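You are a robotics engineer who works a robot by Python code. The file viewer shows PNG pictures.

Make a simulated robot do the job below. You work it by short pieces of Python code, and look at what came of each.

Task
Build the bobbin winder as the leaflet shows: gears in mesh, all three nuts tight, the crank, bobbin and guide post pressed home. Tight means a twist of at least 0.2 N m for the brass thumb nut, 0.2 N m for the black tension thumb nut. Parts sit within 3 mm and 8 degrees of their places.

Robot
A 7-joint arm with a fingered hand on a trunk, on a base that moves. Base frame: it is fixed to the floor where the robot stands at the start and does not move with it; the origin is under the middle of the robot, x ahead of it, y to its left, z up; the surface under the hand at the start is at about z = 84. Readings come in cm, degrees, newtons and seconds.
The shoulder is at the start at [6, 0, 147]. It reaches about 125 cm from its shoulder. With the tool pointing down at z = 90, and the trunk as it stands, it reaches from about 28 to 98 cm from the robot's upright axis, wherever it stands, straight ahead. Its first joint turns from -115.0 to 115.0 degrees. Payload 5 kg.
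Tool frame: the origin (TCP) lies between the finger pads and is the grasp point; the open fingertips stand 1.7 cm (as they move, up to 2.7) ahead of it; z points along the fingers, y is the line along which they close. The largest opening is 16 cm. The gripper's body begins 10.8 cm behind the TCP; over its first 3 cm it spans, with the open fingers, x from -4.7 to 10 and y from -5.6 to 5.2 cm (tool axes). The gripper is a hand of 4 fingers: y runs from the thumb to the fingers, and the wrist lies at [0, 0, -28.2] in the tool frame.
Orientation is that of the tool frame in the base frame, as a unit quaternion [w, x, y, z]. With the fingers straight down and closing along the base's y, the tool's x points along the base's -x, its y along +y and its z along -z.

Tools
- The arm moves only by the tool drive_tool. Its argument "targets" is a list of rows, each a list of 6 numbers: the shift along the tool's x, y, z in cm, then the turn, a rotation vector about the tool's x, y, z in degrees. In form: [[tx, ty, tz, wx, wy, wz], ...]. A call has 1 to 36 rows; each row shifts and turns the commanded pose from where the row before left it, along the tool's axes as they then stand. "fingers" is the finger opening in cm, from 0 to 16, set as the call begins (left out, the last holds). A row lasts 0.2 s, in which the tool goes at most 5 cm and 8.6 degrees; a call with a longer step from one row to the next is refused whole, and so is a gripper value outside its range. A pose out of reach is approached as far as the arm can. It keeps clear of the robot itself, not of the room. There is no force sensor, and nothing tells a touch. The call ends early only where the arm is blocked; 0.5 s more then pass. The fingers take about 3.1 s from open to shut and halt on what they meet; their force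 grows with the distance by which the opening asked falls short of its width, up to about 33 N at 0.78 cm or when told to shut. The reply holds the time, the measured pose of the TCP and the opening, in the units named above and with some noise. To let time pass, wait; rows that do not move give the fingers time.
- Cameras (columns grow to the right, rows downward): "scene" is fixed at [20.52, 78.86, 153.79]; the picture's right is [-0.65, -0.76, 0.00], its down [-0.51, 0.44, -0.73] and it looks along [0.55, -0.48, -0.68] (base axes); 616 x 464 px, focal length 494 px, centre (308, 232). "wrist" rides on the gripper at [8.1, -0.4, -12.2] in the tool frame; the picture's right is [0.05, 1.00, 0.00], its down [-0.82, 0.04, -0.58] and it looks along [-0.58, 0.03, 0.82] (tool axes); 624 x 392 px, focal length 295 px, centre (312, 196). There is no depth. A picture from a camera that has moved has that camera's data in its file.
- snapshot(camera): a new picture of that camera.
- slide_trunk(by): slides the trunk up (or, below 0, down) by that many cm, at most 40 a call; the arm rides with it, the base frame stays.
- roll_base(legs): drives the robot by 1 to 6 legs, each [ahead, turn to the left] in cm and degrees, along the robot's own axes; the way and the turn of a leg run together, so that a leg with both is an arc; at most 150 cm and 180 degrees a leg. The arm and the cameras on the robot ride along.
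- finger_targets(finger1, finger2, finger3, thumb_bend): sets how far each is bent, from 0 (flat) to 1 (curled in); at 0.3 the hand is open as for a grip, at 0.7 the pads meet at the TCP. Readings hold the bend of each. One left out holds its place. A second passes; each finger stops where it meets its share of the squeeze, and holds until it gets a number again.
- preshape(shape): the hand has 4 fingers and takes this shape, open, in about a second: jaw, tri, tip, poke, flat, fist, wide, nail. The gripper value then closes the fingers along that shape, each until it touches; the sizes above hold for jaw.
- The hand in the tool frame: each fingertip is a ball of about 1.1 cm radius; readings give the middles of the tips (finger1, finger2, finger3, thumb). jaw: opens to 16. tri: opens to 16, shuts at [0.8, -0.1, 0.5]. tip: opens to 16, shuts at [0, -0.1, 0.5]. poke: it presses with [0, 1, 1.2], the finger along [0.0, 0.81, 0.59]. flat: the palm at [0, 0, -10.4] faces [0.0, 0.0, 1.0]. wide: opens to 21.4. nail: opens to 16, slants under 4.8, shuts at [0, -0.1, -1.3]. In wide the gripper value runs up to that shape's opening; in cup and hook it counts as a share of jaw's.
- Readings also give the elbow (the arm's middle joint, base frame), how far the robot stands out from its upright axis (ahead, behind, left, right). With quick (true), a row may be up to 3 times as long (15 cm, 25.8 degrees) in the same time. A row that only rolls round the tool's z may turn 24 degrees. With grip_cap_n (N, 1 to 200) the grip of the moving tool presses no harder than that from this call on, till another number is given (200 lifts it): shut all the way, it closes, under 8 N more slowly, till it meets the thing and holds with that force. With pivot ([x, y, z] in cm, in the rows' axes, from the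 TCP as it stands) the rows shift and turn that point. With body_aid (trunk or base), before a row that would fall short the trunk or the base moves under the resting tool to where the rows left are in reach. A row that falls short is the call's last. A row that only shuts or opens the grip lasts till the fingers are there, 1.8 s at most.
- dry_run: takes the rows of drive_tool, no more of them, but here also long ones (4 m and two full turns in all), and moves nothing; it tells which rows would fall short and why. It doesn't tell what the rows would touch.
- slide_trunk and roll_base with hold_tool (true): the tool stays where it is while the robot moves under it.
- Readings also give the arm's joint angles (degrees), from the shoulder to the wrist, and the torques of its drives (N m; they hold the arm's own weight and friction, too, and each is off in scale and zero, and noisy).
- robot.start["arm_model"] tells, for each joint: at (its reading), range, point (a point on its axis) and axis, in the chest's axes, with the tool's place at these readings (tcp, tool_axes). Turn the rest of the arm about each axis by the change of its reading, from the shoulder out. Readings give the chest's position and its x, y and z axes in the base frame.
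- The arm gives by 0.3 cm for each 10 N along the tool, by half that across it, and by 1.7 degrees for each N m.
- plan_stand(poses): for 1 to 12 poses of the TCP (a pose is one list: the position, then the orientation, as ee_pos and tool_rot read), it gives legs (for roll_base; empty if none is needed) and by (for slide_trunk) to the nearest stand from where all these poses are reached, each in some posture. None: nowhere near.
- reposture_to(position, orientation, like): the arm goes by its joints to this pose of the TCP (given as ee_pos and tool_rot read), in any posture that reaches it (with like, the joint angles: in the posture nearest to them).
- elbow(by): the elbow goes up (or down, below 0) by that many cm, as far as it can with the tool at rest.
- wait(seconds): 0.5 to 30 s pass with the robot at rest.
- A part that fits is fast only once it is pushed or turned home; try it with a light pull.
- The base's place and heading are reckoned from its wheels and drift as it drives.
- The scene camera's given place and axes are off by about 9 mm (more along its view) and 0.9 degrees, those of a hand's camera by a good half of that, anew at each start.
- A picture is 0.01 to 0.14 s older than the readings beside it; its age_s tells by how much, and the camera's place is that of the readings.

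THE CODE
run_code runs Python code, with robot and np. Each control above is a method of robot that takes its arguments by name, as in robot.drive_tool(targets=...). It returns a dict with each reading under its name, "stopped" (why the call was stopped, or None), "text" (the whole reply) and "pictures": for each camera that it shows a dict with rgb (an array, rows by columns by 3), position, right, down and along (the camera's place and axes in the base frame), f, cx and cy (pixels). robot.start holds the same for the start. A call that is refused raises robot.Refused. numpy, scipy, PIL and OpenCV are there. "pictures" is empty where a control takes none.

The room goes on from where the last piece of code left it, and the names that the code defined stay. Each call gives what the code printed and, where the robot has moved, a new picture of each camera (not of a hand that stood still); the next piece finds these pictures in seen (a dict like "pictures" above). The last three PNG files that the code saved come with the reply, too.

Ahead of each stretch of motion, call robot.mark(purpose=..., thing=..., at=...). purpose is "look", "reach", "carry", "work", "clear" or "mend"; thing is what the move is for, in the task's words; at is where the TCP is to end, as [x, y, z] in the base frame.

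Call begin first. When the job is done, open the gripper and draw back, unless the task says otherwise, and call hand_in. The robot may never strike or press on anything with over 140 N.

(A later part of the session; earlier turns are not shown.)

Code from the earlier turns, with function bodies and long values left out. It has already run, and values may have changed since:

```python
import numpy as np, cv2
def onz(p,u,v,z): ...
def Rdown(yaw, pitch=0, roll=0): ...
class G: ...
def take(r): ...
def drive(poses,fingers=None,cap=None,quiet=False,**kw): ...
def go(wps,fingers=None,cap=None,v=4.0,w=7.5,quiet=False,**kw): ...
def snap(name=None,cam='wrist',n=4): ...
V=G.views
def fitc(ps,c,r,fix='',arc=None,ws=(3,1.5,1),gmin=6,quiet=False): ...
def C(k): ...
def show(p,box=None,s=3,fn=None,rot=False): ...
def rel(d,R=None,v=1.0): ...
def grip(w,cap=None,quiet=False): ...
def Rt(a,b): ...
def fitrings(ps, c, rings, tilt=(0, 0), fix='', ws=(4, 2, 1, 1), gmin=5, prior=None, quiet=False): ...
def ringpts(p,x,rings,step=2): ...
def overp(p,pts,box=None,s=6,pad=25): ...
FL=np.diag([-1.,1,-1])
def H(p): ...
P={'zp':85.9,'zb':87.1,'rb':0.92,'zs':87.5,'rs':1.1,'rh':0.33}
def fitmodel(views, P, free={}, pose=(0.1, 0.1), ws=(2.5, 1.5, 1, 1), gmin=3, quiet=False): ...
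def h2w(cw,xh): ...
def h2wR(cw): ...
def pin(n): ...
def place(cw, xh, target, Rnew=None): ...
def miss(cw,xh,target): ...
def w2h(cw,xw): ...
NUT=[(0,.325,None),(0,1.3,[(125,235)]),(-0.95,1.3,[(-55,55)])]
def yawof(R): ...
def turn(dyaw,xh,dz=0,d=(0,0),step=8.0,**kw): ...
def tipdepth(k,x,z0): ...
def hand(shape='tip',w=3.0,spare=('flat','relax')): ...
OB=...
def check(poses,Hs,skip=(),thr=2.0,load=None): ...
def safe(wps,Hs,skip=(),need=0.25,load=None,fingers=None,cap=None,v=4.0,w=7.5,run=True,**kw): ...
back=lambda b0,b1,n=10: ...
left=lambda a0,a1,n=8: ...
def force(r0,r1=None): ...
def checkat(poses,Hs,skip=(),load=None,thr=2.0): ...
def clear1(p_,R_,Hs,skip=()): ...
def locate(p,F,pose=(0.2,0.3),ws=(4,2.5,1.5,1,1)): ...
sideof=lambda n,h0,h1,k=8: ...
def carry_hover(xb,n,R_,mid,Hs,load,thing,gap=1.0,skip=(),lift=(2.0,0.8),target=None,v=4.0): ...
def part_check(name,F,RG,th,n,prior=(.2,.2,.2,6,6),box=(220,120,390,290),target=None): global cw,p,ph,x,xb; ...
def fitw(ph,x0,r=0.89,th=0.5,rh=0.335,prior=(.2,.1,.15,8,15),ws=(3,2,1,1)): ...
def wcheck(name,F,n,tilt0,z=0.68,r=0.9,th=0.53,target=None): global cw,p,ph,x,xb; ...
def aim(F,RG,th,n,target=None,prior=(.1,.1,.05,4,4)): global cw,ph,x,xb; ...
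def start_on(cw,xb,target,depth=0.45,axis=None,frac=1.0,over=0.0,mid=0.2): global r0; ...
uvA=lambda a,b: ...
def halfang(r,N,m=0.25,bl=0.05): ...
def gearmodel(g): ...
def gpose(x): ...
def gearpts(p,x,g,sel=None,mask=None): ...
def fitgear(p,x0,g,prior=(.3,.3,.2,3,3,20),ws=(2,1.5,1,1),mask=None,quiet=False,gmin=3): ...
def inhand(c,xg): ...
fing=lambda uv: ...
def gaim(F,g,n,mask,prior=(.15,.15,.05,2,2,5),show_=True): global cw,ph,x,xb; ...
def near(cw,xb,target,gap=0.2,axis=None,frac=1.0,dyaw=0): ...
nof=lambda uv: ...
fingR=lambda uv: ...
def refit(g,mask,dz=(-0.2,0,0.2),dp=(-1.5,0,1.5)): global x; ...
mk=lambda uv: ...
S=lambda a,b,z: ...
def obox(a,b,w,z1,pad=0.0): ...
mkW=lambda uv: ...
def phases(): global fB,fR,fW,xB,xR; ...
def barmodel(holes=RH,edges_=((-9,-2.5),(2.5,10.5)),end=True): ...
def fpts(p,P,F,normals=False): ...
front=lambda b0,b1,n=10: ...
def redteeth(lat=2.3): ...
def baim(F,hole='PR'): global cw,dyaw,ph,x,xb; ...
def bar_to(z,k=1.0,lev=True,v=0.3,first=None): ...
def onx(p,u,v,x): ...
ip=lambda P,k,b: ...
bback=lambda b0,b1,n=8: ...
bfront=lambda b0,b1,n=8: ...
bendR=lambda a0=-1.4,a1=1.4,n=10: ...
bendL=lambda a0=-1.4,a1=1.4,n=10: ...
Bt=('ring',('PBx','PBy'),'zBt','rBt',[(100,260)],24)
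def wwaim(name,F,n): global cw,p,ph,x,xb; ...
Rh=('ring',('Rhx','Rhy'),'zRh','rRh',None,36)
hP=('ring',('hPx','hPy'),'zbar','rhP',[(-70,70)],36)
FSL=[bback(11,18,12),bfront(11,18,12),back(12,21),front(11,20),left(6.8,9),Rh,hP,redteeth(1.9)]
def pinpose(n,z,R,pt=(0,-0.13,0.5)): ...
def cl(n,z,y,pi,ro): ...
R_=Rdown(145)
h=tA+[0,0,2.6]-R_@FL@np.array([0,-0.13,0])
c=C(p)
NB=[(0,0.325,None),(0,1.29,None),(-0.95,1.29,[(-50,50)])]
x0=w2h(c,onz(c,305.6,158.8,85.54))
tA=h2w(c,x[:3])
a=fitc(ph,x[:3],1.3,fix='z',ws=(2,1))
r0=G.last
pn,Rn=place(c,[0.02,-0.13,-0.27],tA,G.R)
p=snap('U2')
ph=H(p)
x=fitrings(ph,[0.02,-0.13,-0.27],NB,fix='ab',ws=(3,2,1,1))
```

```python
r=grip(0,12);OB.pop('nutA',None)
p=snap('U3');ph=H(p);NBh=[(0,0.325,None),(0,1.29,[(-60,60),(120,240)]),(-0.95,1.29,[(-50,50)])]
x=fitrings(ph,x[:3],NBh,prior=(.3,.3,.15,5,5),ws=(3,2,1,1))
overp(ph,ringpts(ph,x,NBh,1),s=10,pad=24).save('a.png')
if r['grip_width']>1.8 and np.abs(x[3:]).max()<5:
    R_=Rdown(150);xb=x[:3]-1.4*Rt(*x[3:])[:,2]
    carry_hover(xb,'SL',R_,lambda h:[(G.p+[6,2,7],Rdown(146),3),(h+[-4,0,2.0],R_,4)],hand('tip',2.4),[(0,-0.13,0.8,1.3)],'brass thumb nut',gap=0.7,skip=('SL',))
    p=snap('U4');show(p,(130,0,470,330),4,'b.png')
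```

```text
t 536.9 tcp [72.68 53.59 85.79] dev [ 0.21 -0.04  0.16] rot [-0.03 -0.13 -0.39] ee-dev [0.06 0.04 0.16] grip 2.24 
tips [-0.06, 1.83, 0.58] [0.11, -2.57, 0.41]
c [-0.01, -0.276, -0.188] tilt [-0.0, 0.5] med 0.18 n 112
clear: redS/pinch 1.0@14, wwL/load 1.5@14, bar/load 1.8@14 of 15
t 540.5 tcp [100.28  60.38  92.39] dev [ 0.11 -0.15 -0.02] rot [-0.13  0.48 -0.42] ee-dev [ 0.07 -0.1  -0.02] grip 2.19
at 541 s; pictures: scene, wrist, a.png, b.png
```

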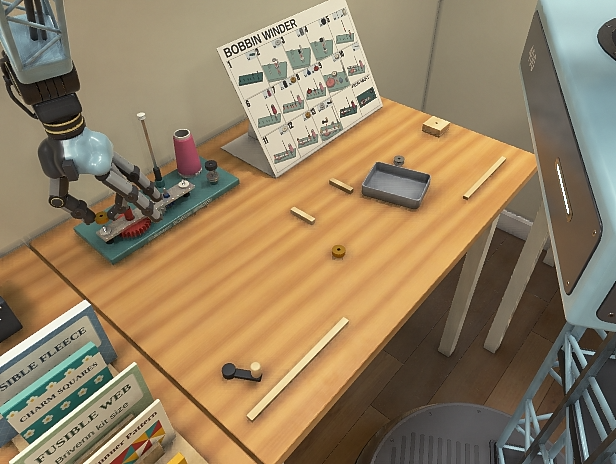

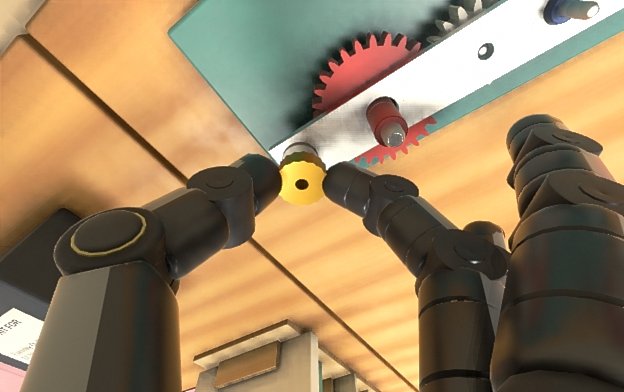

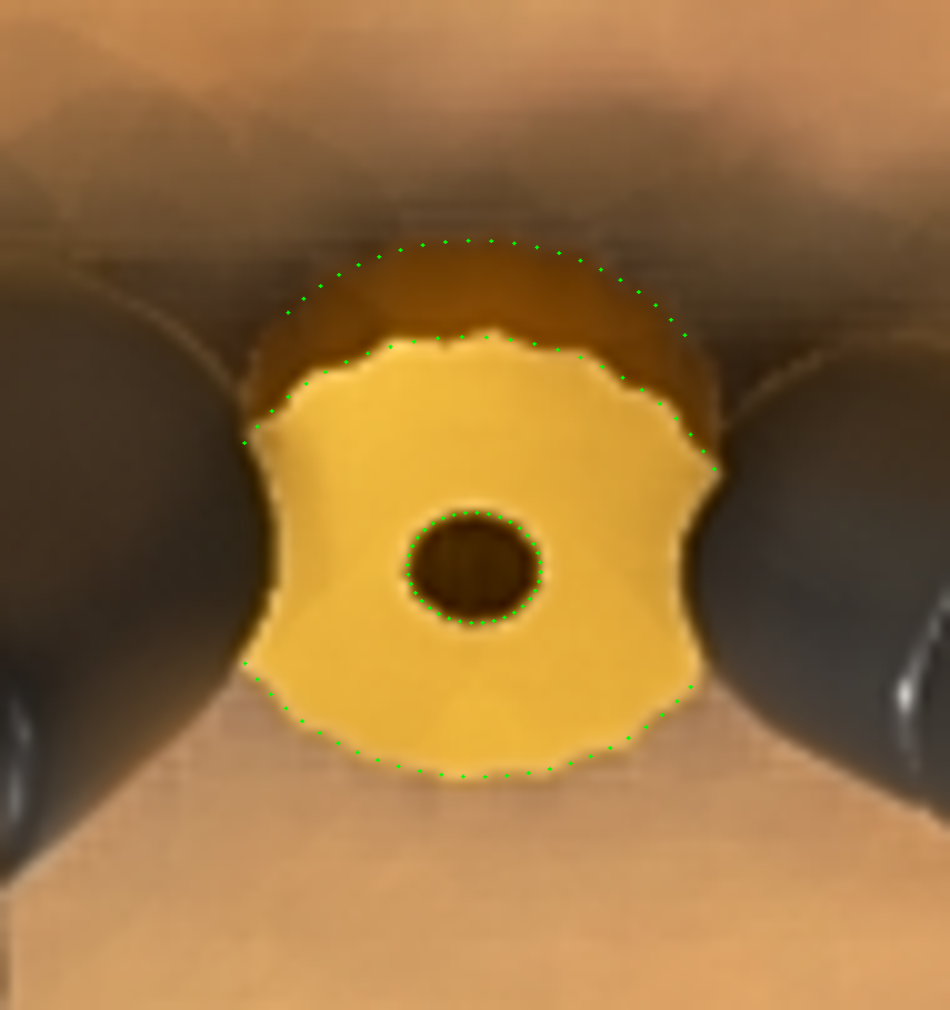

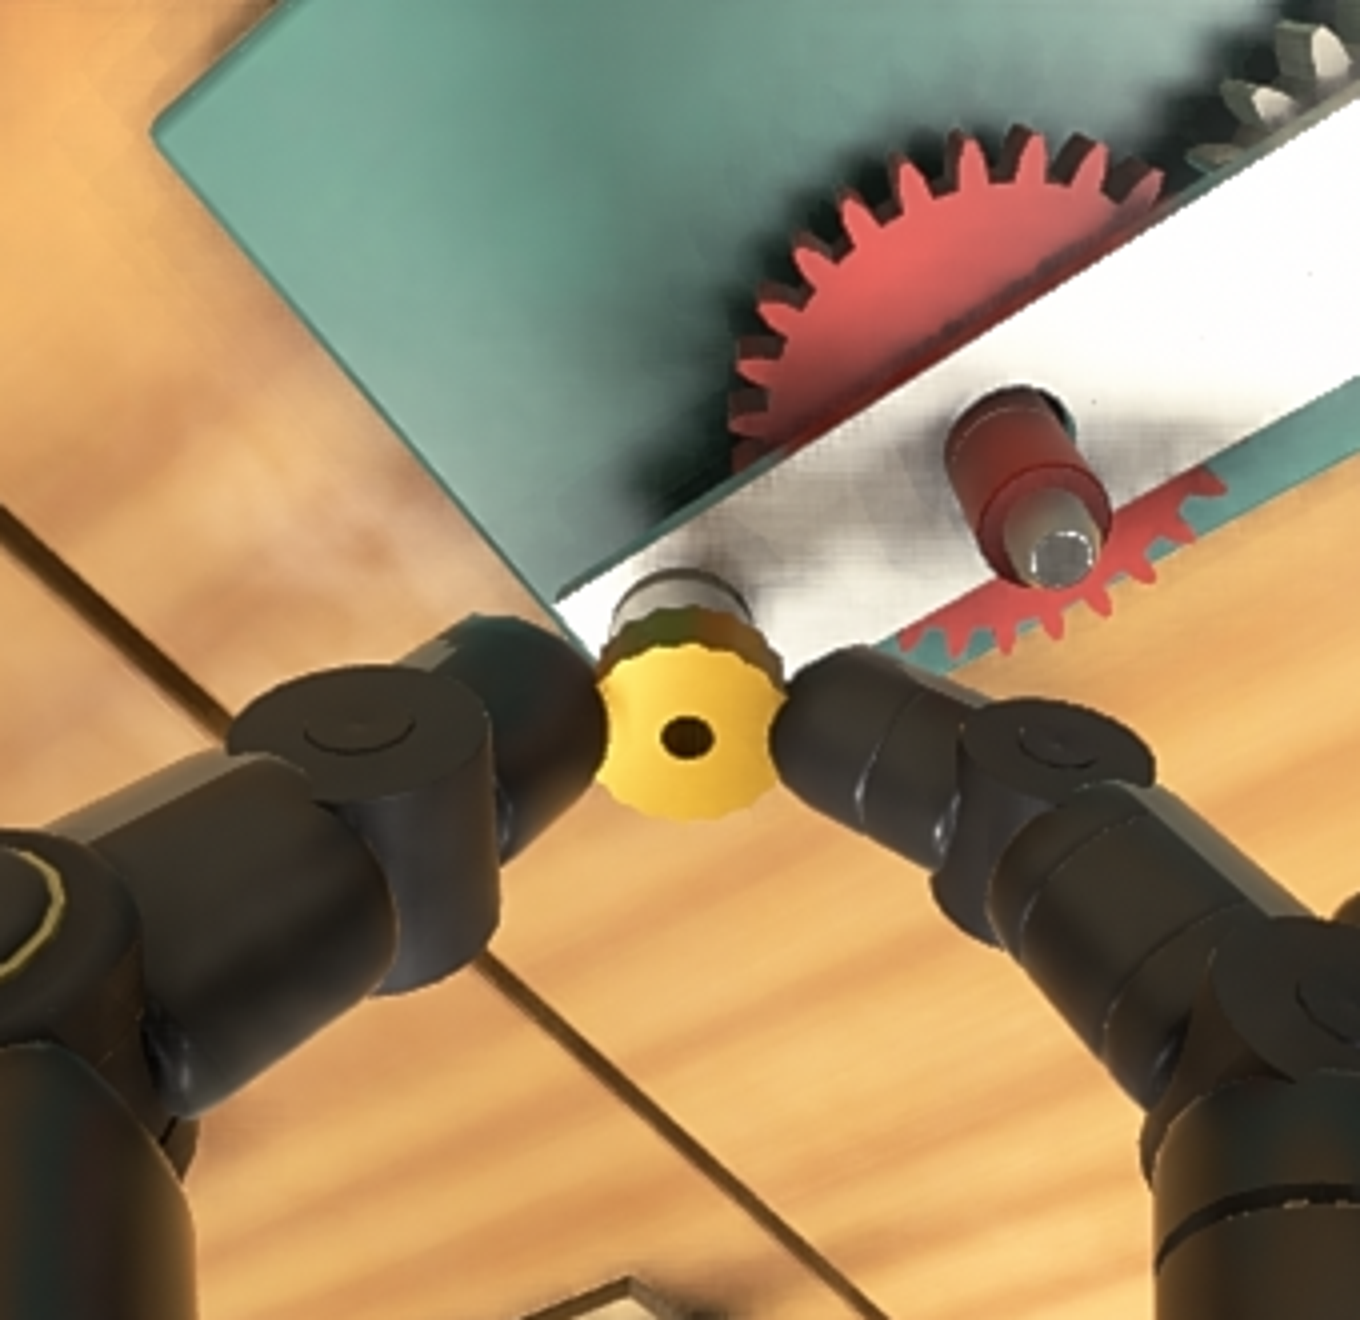

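```python
P.update(wLx=99.947,wLy=60.986,zwL=88.79)
SLt=('ring',('SLx','SLy'),'SLz',0.225,[(-60,60),(130,230)],24);SLs=('side',('SLx','SLy'),89.0,89.6,0.295,5)
wL=lambda a=55:('ring',('wLx','wLy'),'zwL',1.10,[(-a,a)],48)
hW=('ring',('hWx','hWy'),'zbar',0.37,None,24)
FSL2=[bback(5,19.5,16),bfront(2,12,12),front(2,12),left(0.5,9),back(20.3,21,3),Rh,hP,hW,wL(45),Bt]
F27=FSL+[SLt,SLs,('ring',('wLx','wLy'),'zwL',1.10,[(-100,100)],48)]
Q,(c27,cw)=fitmodel([(C('N27'),F27),(C(p),FSL2)],P,free={'SLx':0.1,'SLy':0.1,'SLz':0.04,'wLx':0.1,'wLy':0.1,'zwL':0.05},pose=(0.2,0.3),ws=(4,2.5,1.5,1,1))
ph=H(p);x=fitrings(ph,x[:3],NBh,tilt=x[3:],prior=(.1,.1,.1,4,4),ws=(3,2,1,1));xb=x[:3]-1.4*Rt(*x[3:])[:,2]
tg=np.array([Q['SLx'],Q['SLy'],Q['SLz']]);miss(cw,xb,tg);print('axis',h2wR(cw)@Rt(*x[3:])[:,2])
overp(cw,np.r_[fpts(cw,Q,FSL2),[h2w(cw,q) for q in ringpts(ph,x,NBh)]],box=(160,0,620,230),s=4).save('a.png')
```

```text
{'SLx': (np.float64(99.889), np.float64(0.01)), 'SLy': (np.float64(60.947), np.float64(0.027)), 'SLz': (np.float64(90.087), np.float64(0.037)), 'wLx': (np.float64(99.957), np.float64(0.009)), 'wLy': (np.float64(60.976), np.float64(0.017)), 'zwL': (np.float64(88.789), np.float64(0.032))}
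view [0.156, -0.062, 0.104, -0.239, 0.36, -0.022] sd [0.01, 0.01, 0.01, 0.05, 0.04, 0.04]
view [0.197, -0.078, -0.054, -0.137, 0.66, -0.219] sd [0.03, 0.03, 0.01, 0.09, 0.09, 0.06]
c [-0.012, -0.256, -0.217] tilt [-0.5, 0.8] med 0.15 n 112
gap 0.71 miss at meeting [ 0.24 -0.23] pdev [ 0.19 -0.23 -0.01]
axis [0. 0. 1.]
at 541 s; pictures: a.png
```

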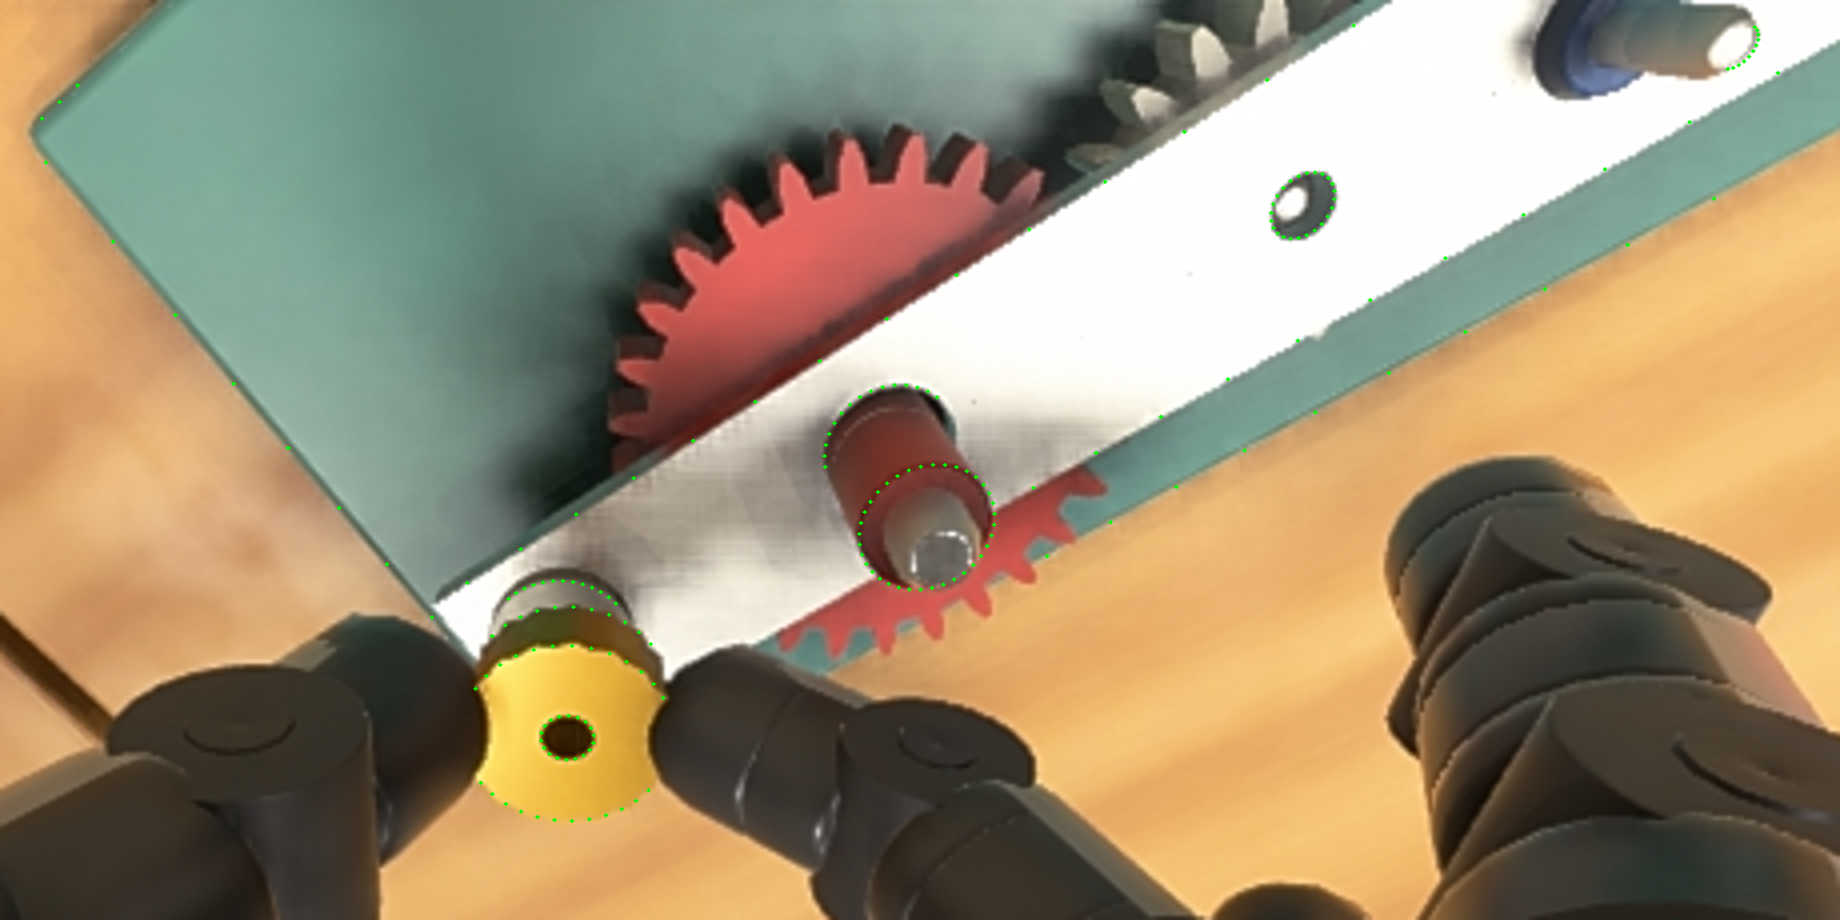

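```python
P.update(Q)
def naim(name,F,n,box=(240,110,380,230)):
    global p,cw,ph,x,xb
    p=snap(name);cw=locate(p,F);ph=H(p);x=fitrings(ph,x[:3],NBh,tilt=x[3:],prior=(.1,.1,.05,5,5),ws=(3,2,1,1));xb=x[:3]-1.4*Rt(*x[3:])[:,2]
    miss(cw,xb,pin(n));print('axis',h2wR(cw)@Rt(*x[3:])[:,2],'foot',h2w(cw,xb)-pin(n),'top',h2w(cw,x[:3])-pin(n))
    overp(cw,np.r_[fpts(cw,P,F),[h2w(cw,q) for q in ringpts(ph,x,NBh)]],box=box,s=8).save('a.png')
near(cw,xb,pin('SL'),gap=0.18);naim('U5',FSL2,'SL')
```

```text
t 541.9 tcp [99.73 60.87 91.85] dev [ 0.07 -0.05 -0.04] rot [-0.12  0.29 -0.31] ee-dev [ 0.11 -0.01 -0.12] grip 2.19 
view [0.264, -0.097, -0.11, -0.228, 0.825, -0.175] sd [0.02, 0.03, 0.01, 0.08, 0.08, 0.05]
c [-0.018, -0.255, -0.209] tilt [-0.6, 0.9] med 0.15 n 112
gap 0.13 miss at meeting [0.02 0.04] pdev [ 0.18 -0.17 -0.07]
axis [0. 0. 1.] foot [0.09 0.   0.13] top [0.09 0.01 1.53]
at 542 s; pictures: scene, wrist, a.png
```

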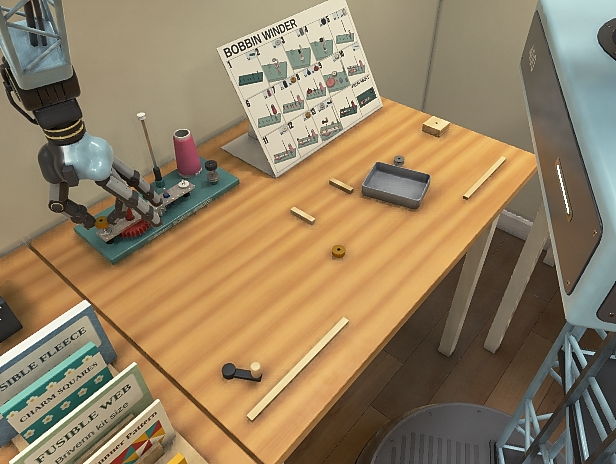

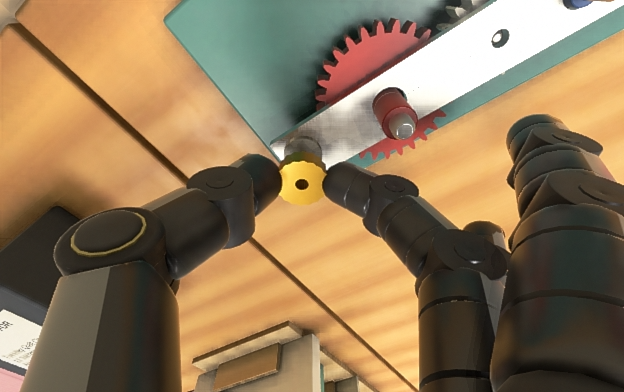

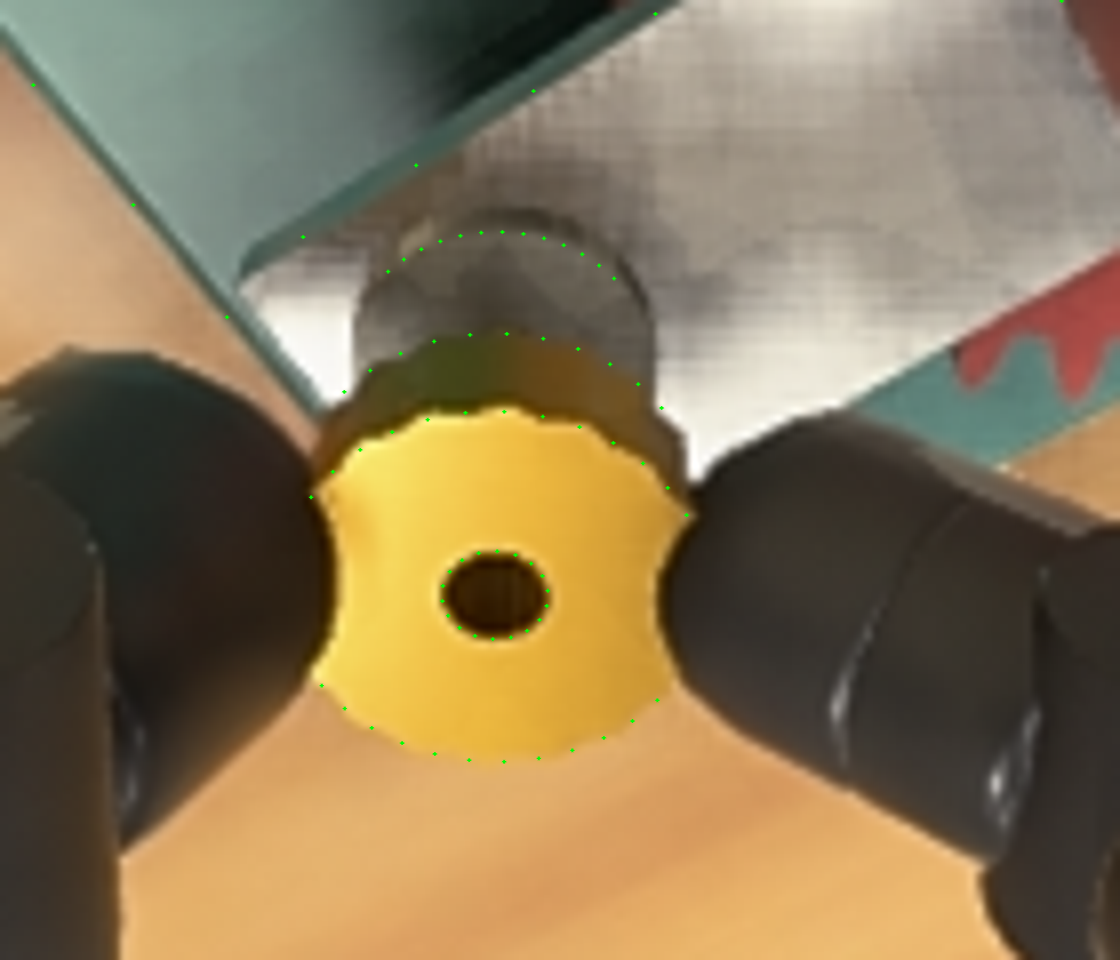

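```python
r0=G.last
go([rel([-0.09,0.02,-0.13],v=0.08),rel([-0.09,0.02,-0.55],v=0.14)]);print(force(r0))
naim('U6',FSL2,'SL')
```

```text
t 543.5 tcp [99.65 60.81 91.34] dev [ 0.08 -0.12 -0.01] rot [-0.15  0.29 -0.39] ee-dev [ 0.01  0.02 -0.08] grip 2.21 
[-0.9  0.2 -0.4]
view [0.242, 0.024, -0.152, -0.188, 0.882, -0.121] sd [0.02, 0.02, 0.01, 0.08, 0.08, 0.05]
c [-0.08, -0.254, -0.117] tilt [-0.0, 7.6] med 0.19 n 112
gap -0.32 miss at meeting [ 0.32 -0.15] pdev [ 0.15 -0.12 -0.06]
axis [-0.09  0.07  0.99] foot [ 0.16 -0.06 -0.32] top [0.03 0.04 1.07]
at 544 s; pictures: scene, wrist, a.png
```

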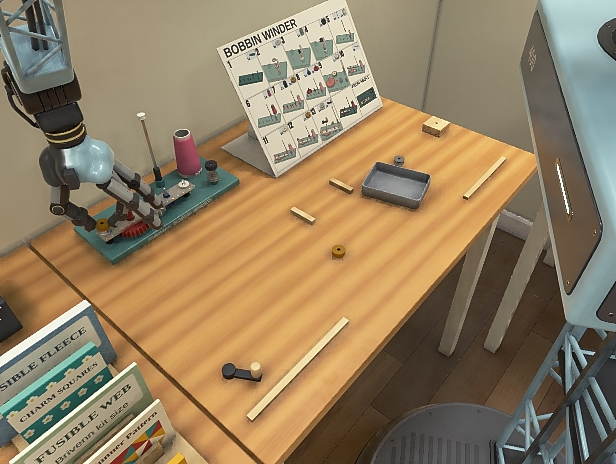

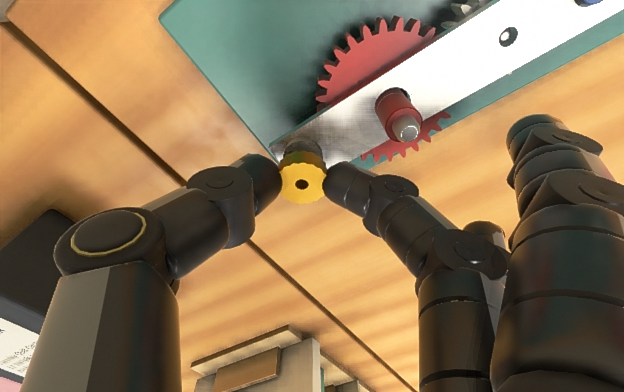

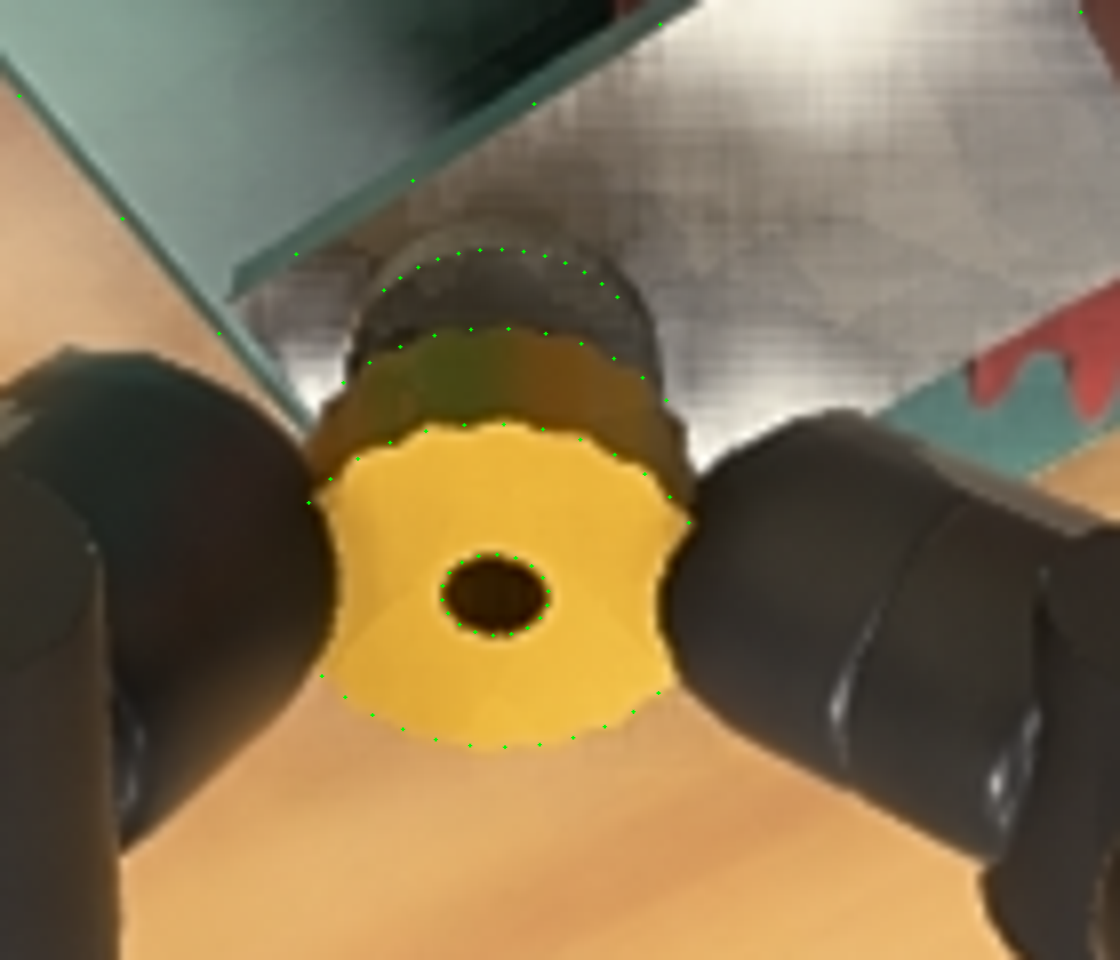

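```python
go([rel([0.09,-0.06,-0.03],v=0.05),rel([0.09,-0.06,-0.45],v=0.13)]);print(force(r0))
naim('U7',FSL2,'SL')
```

```text
t 545.2 tcp [99.71 60.86 90.89] dev [ 0.05 -0.01 -0.  ] rot [-0.17  0.26 -0.45] ee-dev [ 0.04 -0.04 -0.03] grip 2.21 
[-2.2 -0.4 -1.4]
view [0.293, -0.122, -0.128, -0.133, 0.928, -0.057] sd [0.02, 0.02, 0.01, 0.08, 0.08, 0.05]
c [-0.118, -0.258, -0.13] tilt [-1.2, 1.1] med 0.21 n 112
gap -0.75 miss at meeting [ 0.55 -0.28] pdev [ 0.16 -0.15 -0.02]
axis [-0.01 -0.    1.  ] foot [ 0.17 -0.06 -0.75] top [ 0.16 -0.06  0.65]
at 545 s; pictures: scene, wrist, a.png
```

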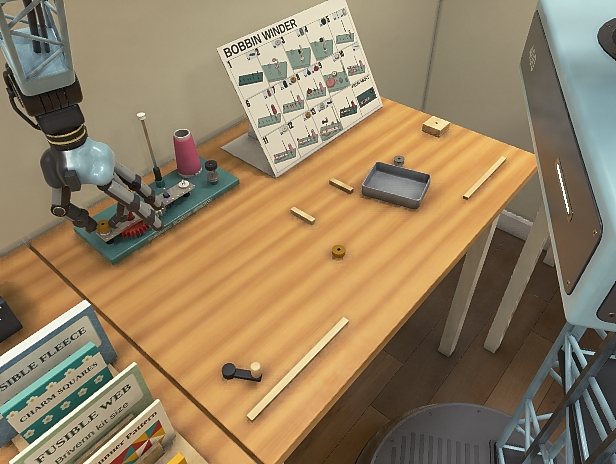

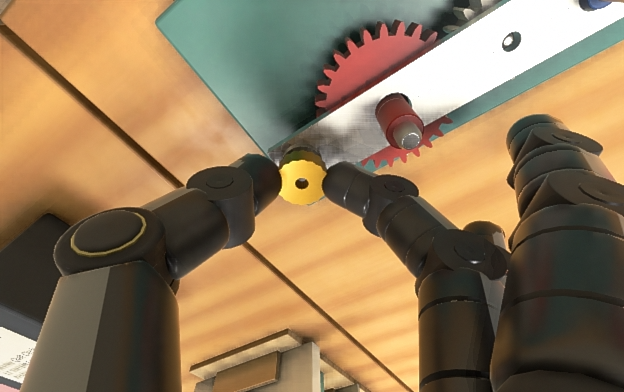

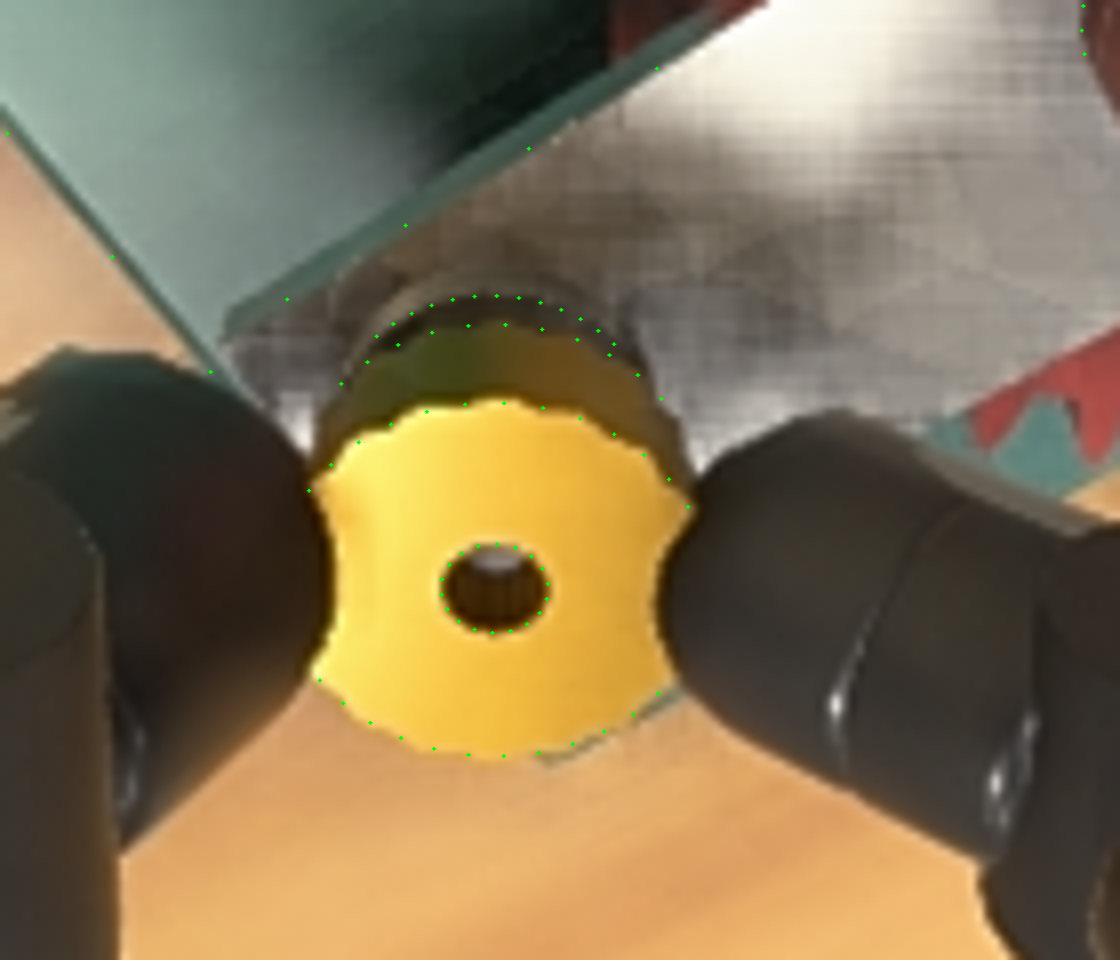

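```python
print('now',tipdepth('U7',x,0.55))
for k,z0 in (('T4d',0.7),('T4e',0.6),('T4f',0.55),('T4g',0.5),('T4h',0.45),('T4ia',0.45),('T4ib',0.4),('T4j0b',0.33),('T4j1b',0.28),('T4k0b',0.2),('T4l0b',0.15),('T4m',0.15)):
    xx=fitrings(H(k),[0.05,-0.13,-0.3],NUT,prior=(.3,.3,.15,2,2),quiet=True);r=V[k]['read']
    print(k,r['clock'],round(yawof(V[k]['cmd'][1])),V[k]['cmd'][0].round(2),xx[:3].round(2),'depth %.3f'%tipdepth(k,xx,z0),r['joint torques'][6])
show(p,(290,172,314,196),30,'a.png')
```

```text
now 0.5310845926564768
T4d 95.3 60 [101.48  35.41  91.44] [ 0.1  -0.   -0.26] depth 0.489 0.13
T4e 97.7 -20 [101.5   35.48  91.44] [ 0.06 -0.03 -0.24] depth 0.519 0.14
T4f 101.2 -145 [101.56  35.44  91.4 ] [ 0.09 -0.05 -0.35] depth 0.441 -0.05
T4g 105.5 65 [101.56  35.46  91.28] [-0.03 -0.12  0.06] depth 0.448 0.18
T4h 110.8 -145 [101.56  35.46  91.22] [-0.01 -0.11 -0.05] depth 0.384 0.03
T4ia 116.4 65 [101.59  35.46  91.17] [-0.09 -0.14 -0.  ] depth 0.392 0.03
T4ib 120.2 -145 [101.59  35.46  91.12] [-0.05 -0.1  -0.03] depth 0.326 0.02
T4j0b 130.0 -145 [101.59  35.46  91.05] [ 0.03 -0.1  -0.05] depth 0.275 0.06
T4j1b 139.7 -145 [101.59  35.46  90.98] [-0.04 -0.05  0.04] depth 0.209 0.05
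T4k0b 149.3 -145 [101.59  35.46  90.92] [ 0.02 -0.06  0.17] depth 0.168 0.2
T4l0b 159.1 -145 [101.59  35.46  90.98] [-0.05 -0.03 -0.01] depth 0.140 0.39
T4m 160.7 -157 [101.59  35.46  90.98] [-0.08 -0.03  0.02] depth 0.140 0.45
at 545 s; pictures: a.png
```

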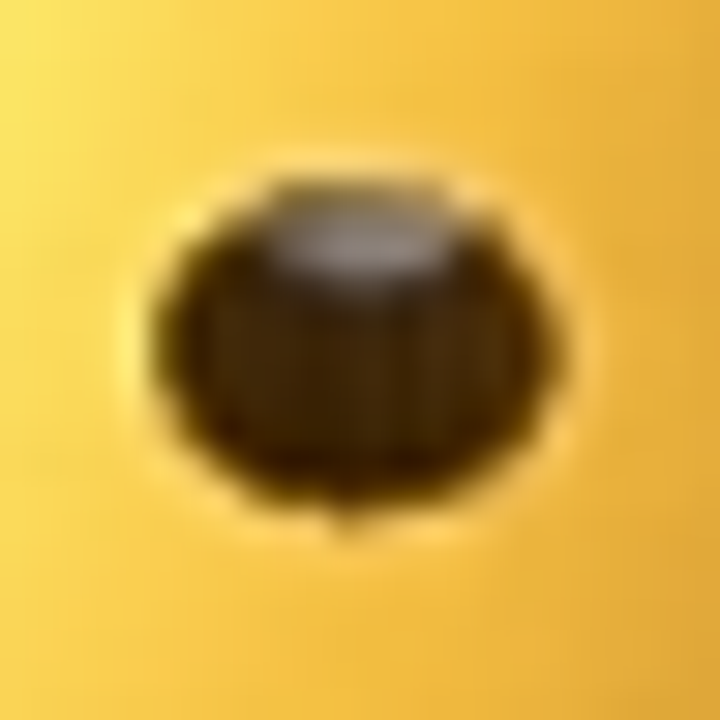

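```python
robot.mark(purpose='work',thing='brass thumb nut',at=G.p.round(1).tolist())
print(checkat([(G.p,G.R),(G.p+[0,0,-0.15],Rdown(100)),(G.p+[0,0,-0.15],Rdown(45))],hand('tip',2.4),skip=('SL',('bar','pinch'),('wwL','pinch'))))
r=turn(-102,[-0.05,-0.22],dz=-0.12,step=8.4);print(r['joint torques'],r['fingertips'])
p=snap('U8');ph=H(p);x=fitrings(ph,x[:3],NBh,tilt=(0,0),prior=(.2,.2,.1,3,3),ws=(4,2,1,1));print('depth',tipdepth('U8',x,0.5))
show(p,(260,140,350,230),10,'a.png')
```

```text
clear: redS/pinch 0.9@15, redG/pinch 1.3@14, spL/pinch 1.5@15, bar/spare 1.7@0 of 16
0.9350295681369762
t 548.2 tcp [99.6  61.1  90.76] dev [-0.08 -0.13 -0.01] rot [-0.18  0.34 -0.45] ee-dev [0.01 0.01 0.1 ] grip 2.21 
[-2.71, -48.92, -12.41, -8.38, 0.46, -0.19, 0.07] [[2.98, 9.92, 0.33], [0.0, 1.81, 0.48], [-3.02, 10.02, 0.28], [0.02, -2.44, 0.42]]
c [-0.139, -0.251, -0.099] tilt [-0.1, 0.4] med 0.19 n 111
depth 0.4763422210235028
at 548 s; pictures: scene, wrist, a.png
```

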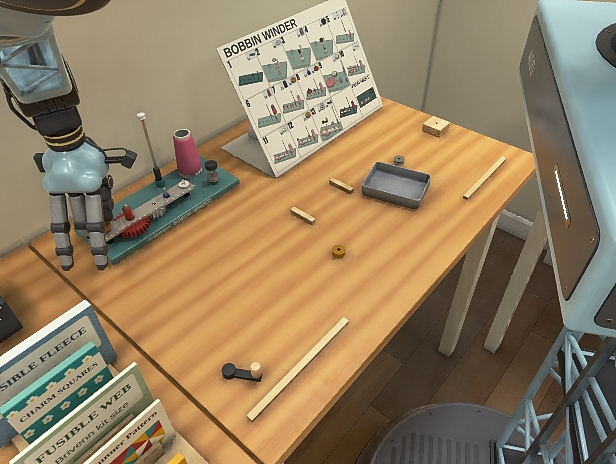

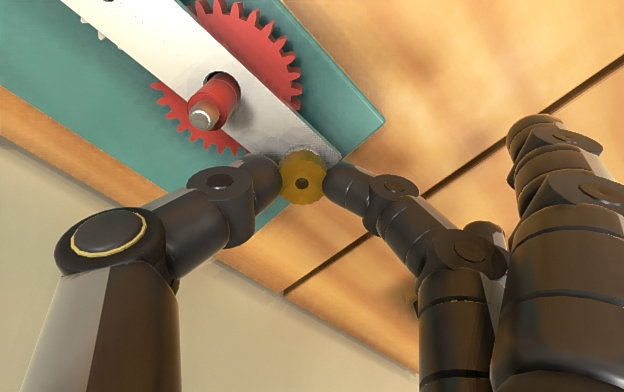

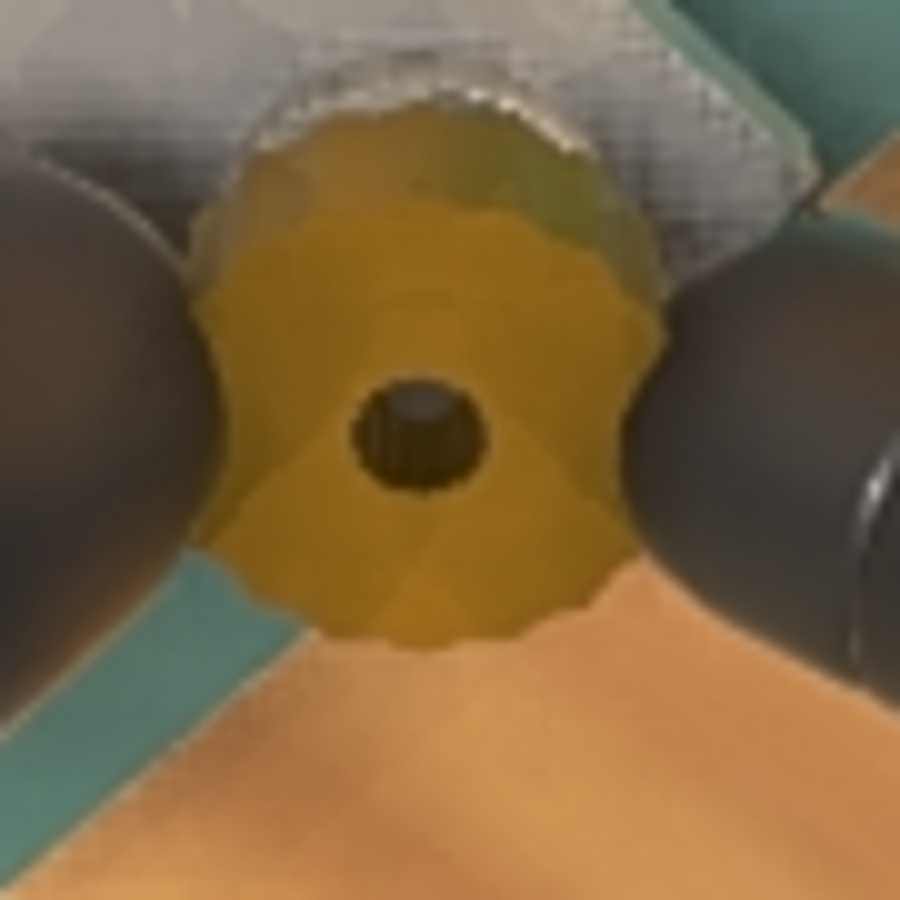

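```python
ctr=G.p+G.R@FL@np.array([-0.06,-0.25,0])
Rn=Rdown(97);pn=ctr-Rn@FL@np.array([0,-0.16,0])+[0,0,-0.28]+np.array([-0.08,0.04,0])
drive([(G.p.copy(),G.R.copy())],fingers=3.1,cap=4,quiet=True)
go([(pn,Rn,0.2)],w=8.3)
def nsee(name,F,n,x0,z0,rings=None):
    global p,cw,ph,x
    p=snap(name);_,(cw,)=fitmodel([(C(p),F)],P,pose=(0.2,0.3),ws=(4,2.5,1.5,1,1),quiet=True);ph=H(p)
    x=fitrings(ph,x0,rings or NBh,prior=(.3,.3,.1,1,1),ws=(4,2,1,1),quiet=True);d=tipdepth(name,x,z0)
    print(name,'nut in hand',x[:3].round(2),'depth %.3f'%d,'top-pin',h2w(cw,x[:3])-pin(n),'pin in hand',w2h(cw,pin(n)+[0,0,d]),'pdev',h2w(cw,[0,0,0])-G.p,'tips',G.last['fingertips'][1],G.last['fingertips'][3]);return d
nsee('U9',FSL,'SL',[0,-0.16,0.1],0.48);show(p,(240,130,370,240),8,'a.png')
```

```text
t 551.7 tcp [99.57 60.98 90.36] dev [-0.02 -0.05 -0.13] rot [-0.24  0.32 -0.39] ee-dev [-0.01  0.09 -0.15] grip 3.22 
U9 nut in hand [-0.18 -0.3   0.32] depth 0.475 top-pin [ 0.03 -0.12  0.68] pin in hand [-0.05 -0.28  0.12] pdev [ 0.01 -0.07 -0.05] tips [0.02, 2.47, 0.61] [0.02, -2.78, 0.42]
at 552 s; pictures: scene, wrist, a.png
```

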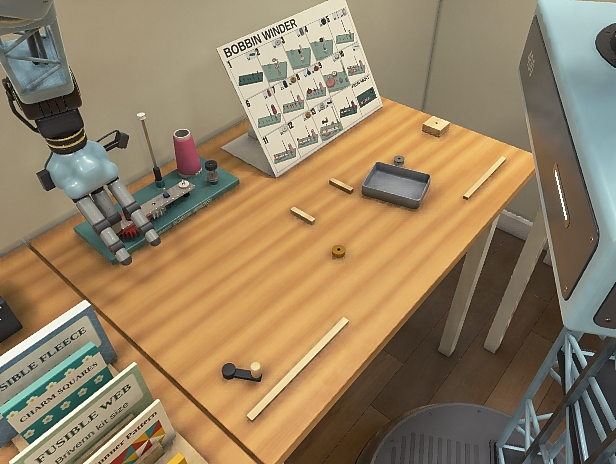

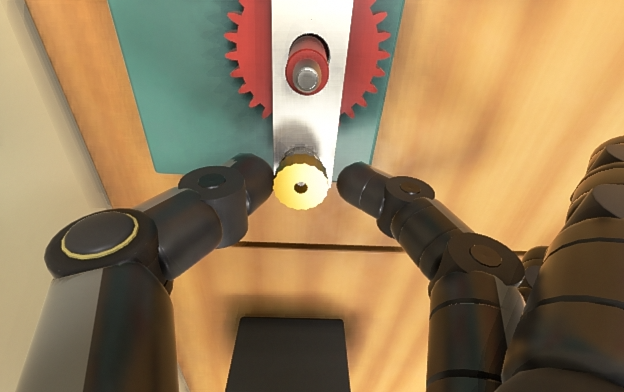

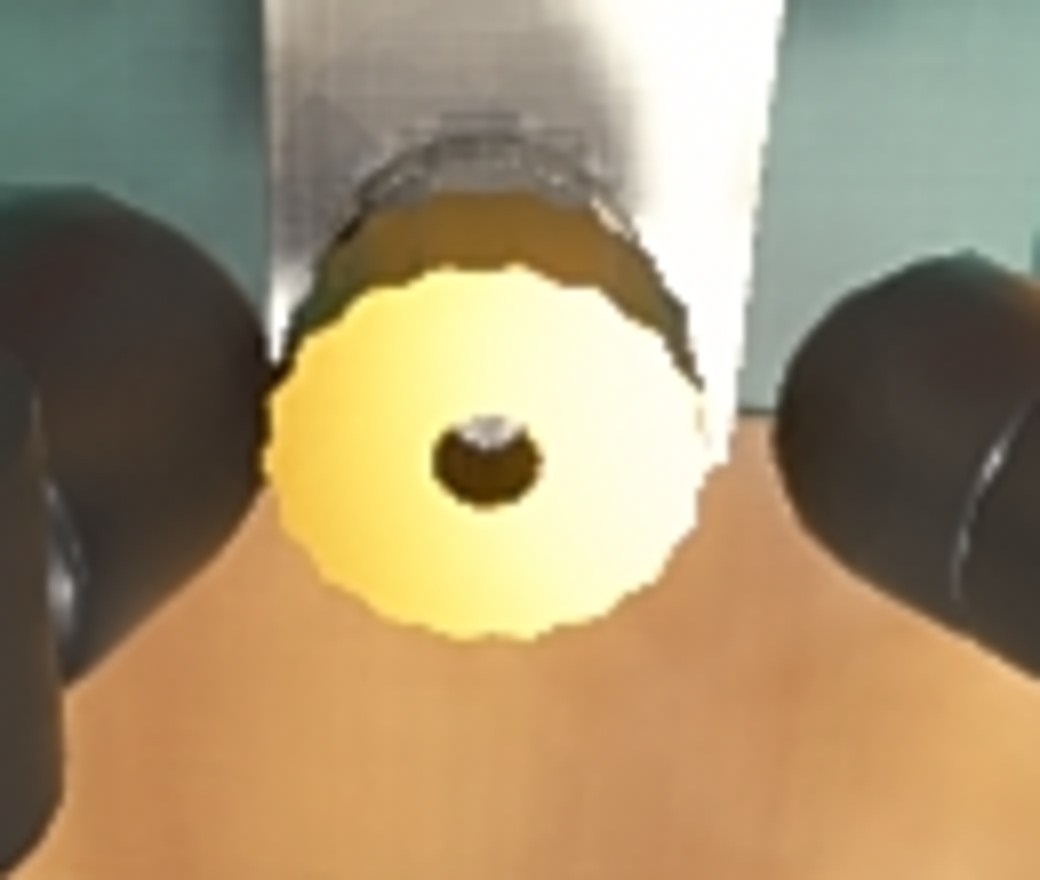

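```python
def rubpath(n0,loops,A=45,rf=2.12,rt=2.22,step=15,dz=0.0,R=None,Fb=None,Tb=None):
    # n0: nut axis in the level hand frame; Fb,Tb: ball centres there
    ft=G.last['fingertips'];Fb=np.array([0,ft[1][1]]) if Fb is None else Fb;Tb=np.array([0,ft[3][1]]) if Tb is None else Tb;n0=np.array(n0[:2])
    e=lambda a:np.array([np.sin(np.radians(a)),np.cos(np.radians(a))])
    uf=lambda a:n0-Fb+rf*e(a);ut=lambda a:n0-Tb-rt*e(a)
    rng=lambda a,b:np.linspace(a,b,int(round((b-a)/step))+1)
    U=[uf(0)*0.6]+[uf(a) for a in rng(0,A)]
    def cross(a,b):
        s=np.sign(a[0]-n0[0]);return [a+(b-a)*f+[0.25*s,0] for f in(0.3,0.7)]
    for i in range(loops):
        U+=cross(uf(A),ut(-A))+[ut(a) for a in rng(-A,A)]+cross(ut(A),uf(-A))+[uf(a) for a in rng(-A,A if i<loops-1 else 0)]
    end=n0-(Fb+Tb)/2-[0,0.05];U+=[end]
    M=(Rdown(yawof(G.R)) if R is None else R)@FL
    return [(G.p+M@np.r_[u,0]+[0,0,dz*(i+1)/len(U)],G.R.copy()) for i,u in enumerate(U)]
s0=snap('SU0','scene',n=8)
ps=rubpath([-0.07,-0.29],2);print(len(ps),check(ps,hand('tip',3.1,('flat',)),skip=('SL','wwL')))
robot.mark(purpose='work',thing='brass thumb nut',at=ps[-1][0].round(1).tolist())
drive(ps[:36]) if len(ps)<=36 else drive(ps)
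nsee('U10',FSL,'SL',[-0.1,-0.2,0.1],0.35);show(p,(240,130,370,240),8,'a.png')
```

```text
clear: bar/pinch 0.3@16, redG/pinch 1.1@16, spL/pinch 1.2@17 of 39
39 0.27269839822593545
t 560.3 tcp [99.8  60.9  90.43] dev [ 0.02 -0.09 -0.06] rot [-0.28  0.27 -0.48] ee-dev [ 0.03  0.08 -0.19] grip 3.08 
U10 nut in hand [-0.11 -0.07  0.37] depth 0.467 top-pin [ 0.03 -0.11  0.66] pin in hand [ 0.   -0.06  0.18] pdev [ 0.05 -0.05 -0.12] tips [-0.01, 2.59, 0.6] [0.02, -2.78, 0.42]
at 560 s; pictures: scene, wrist, a.png
```

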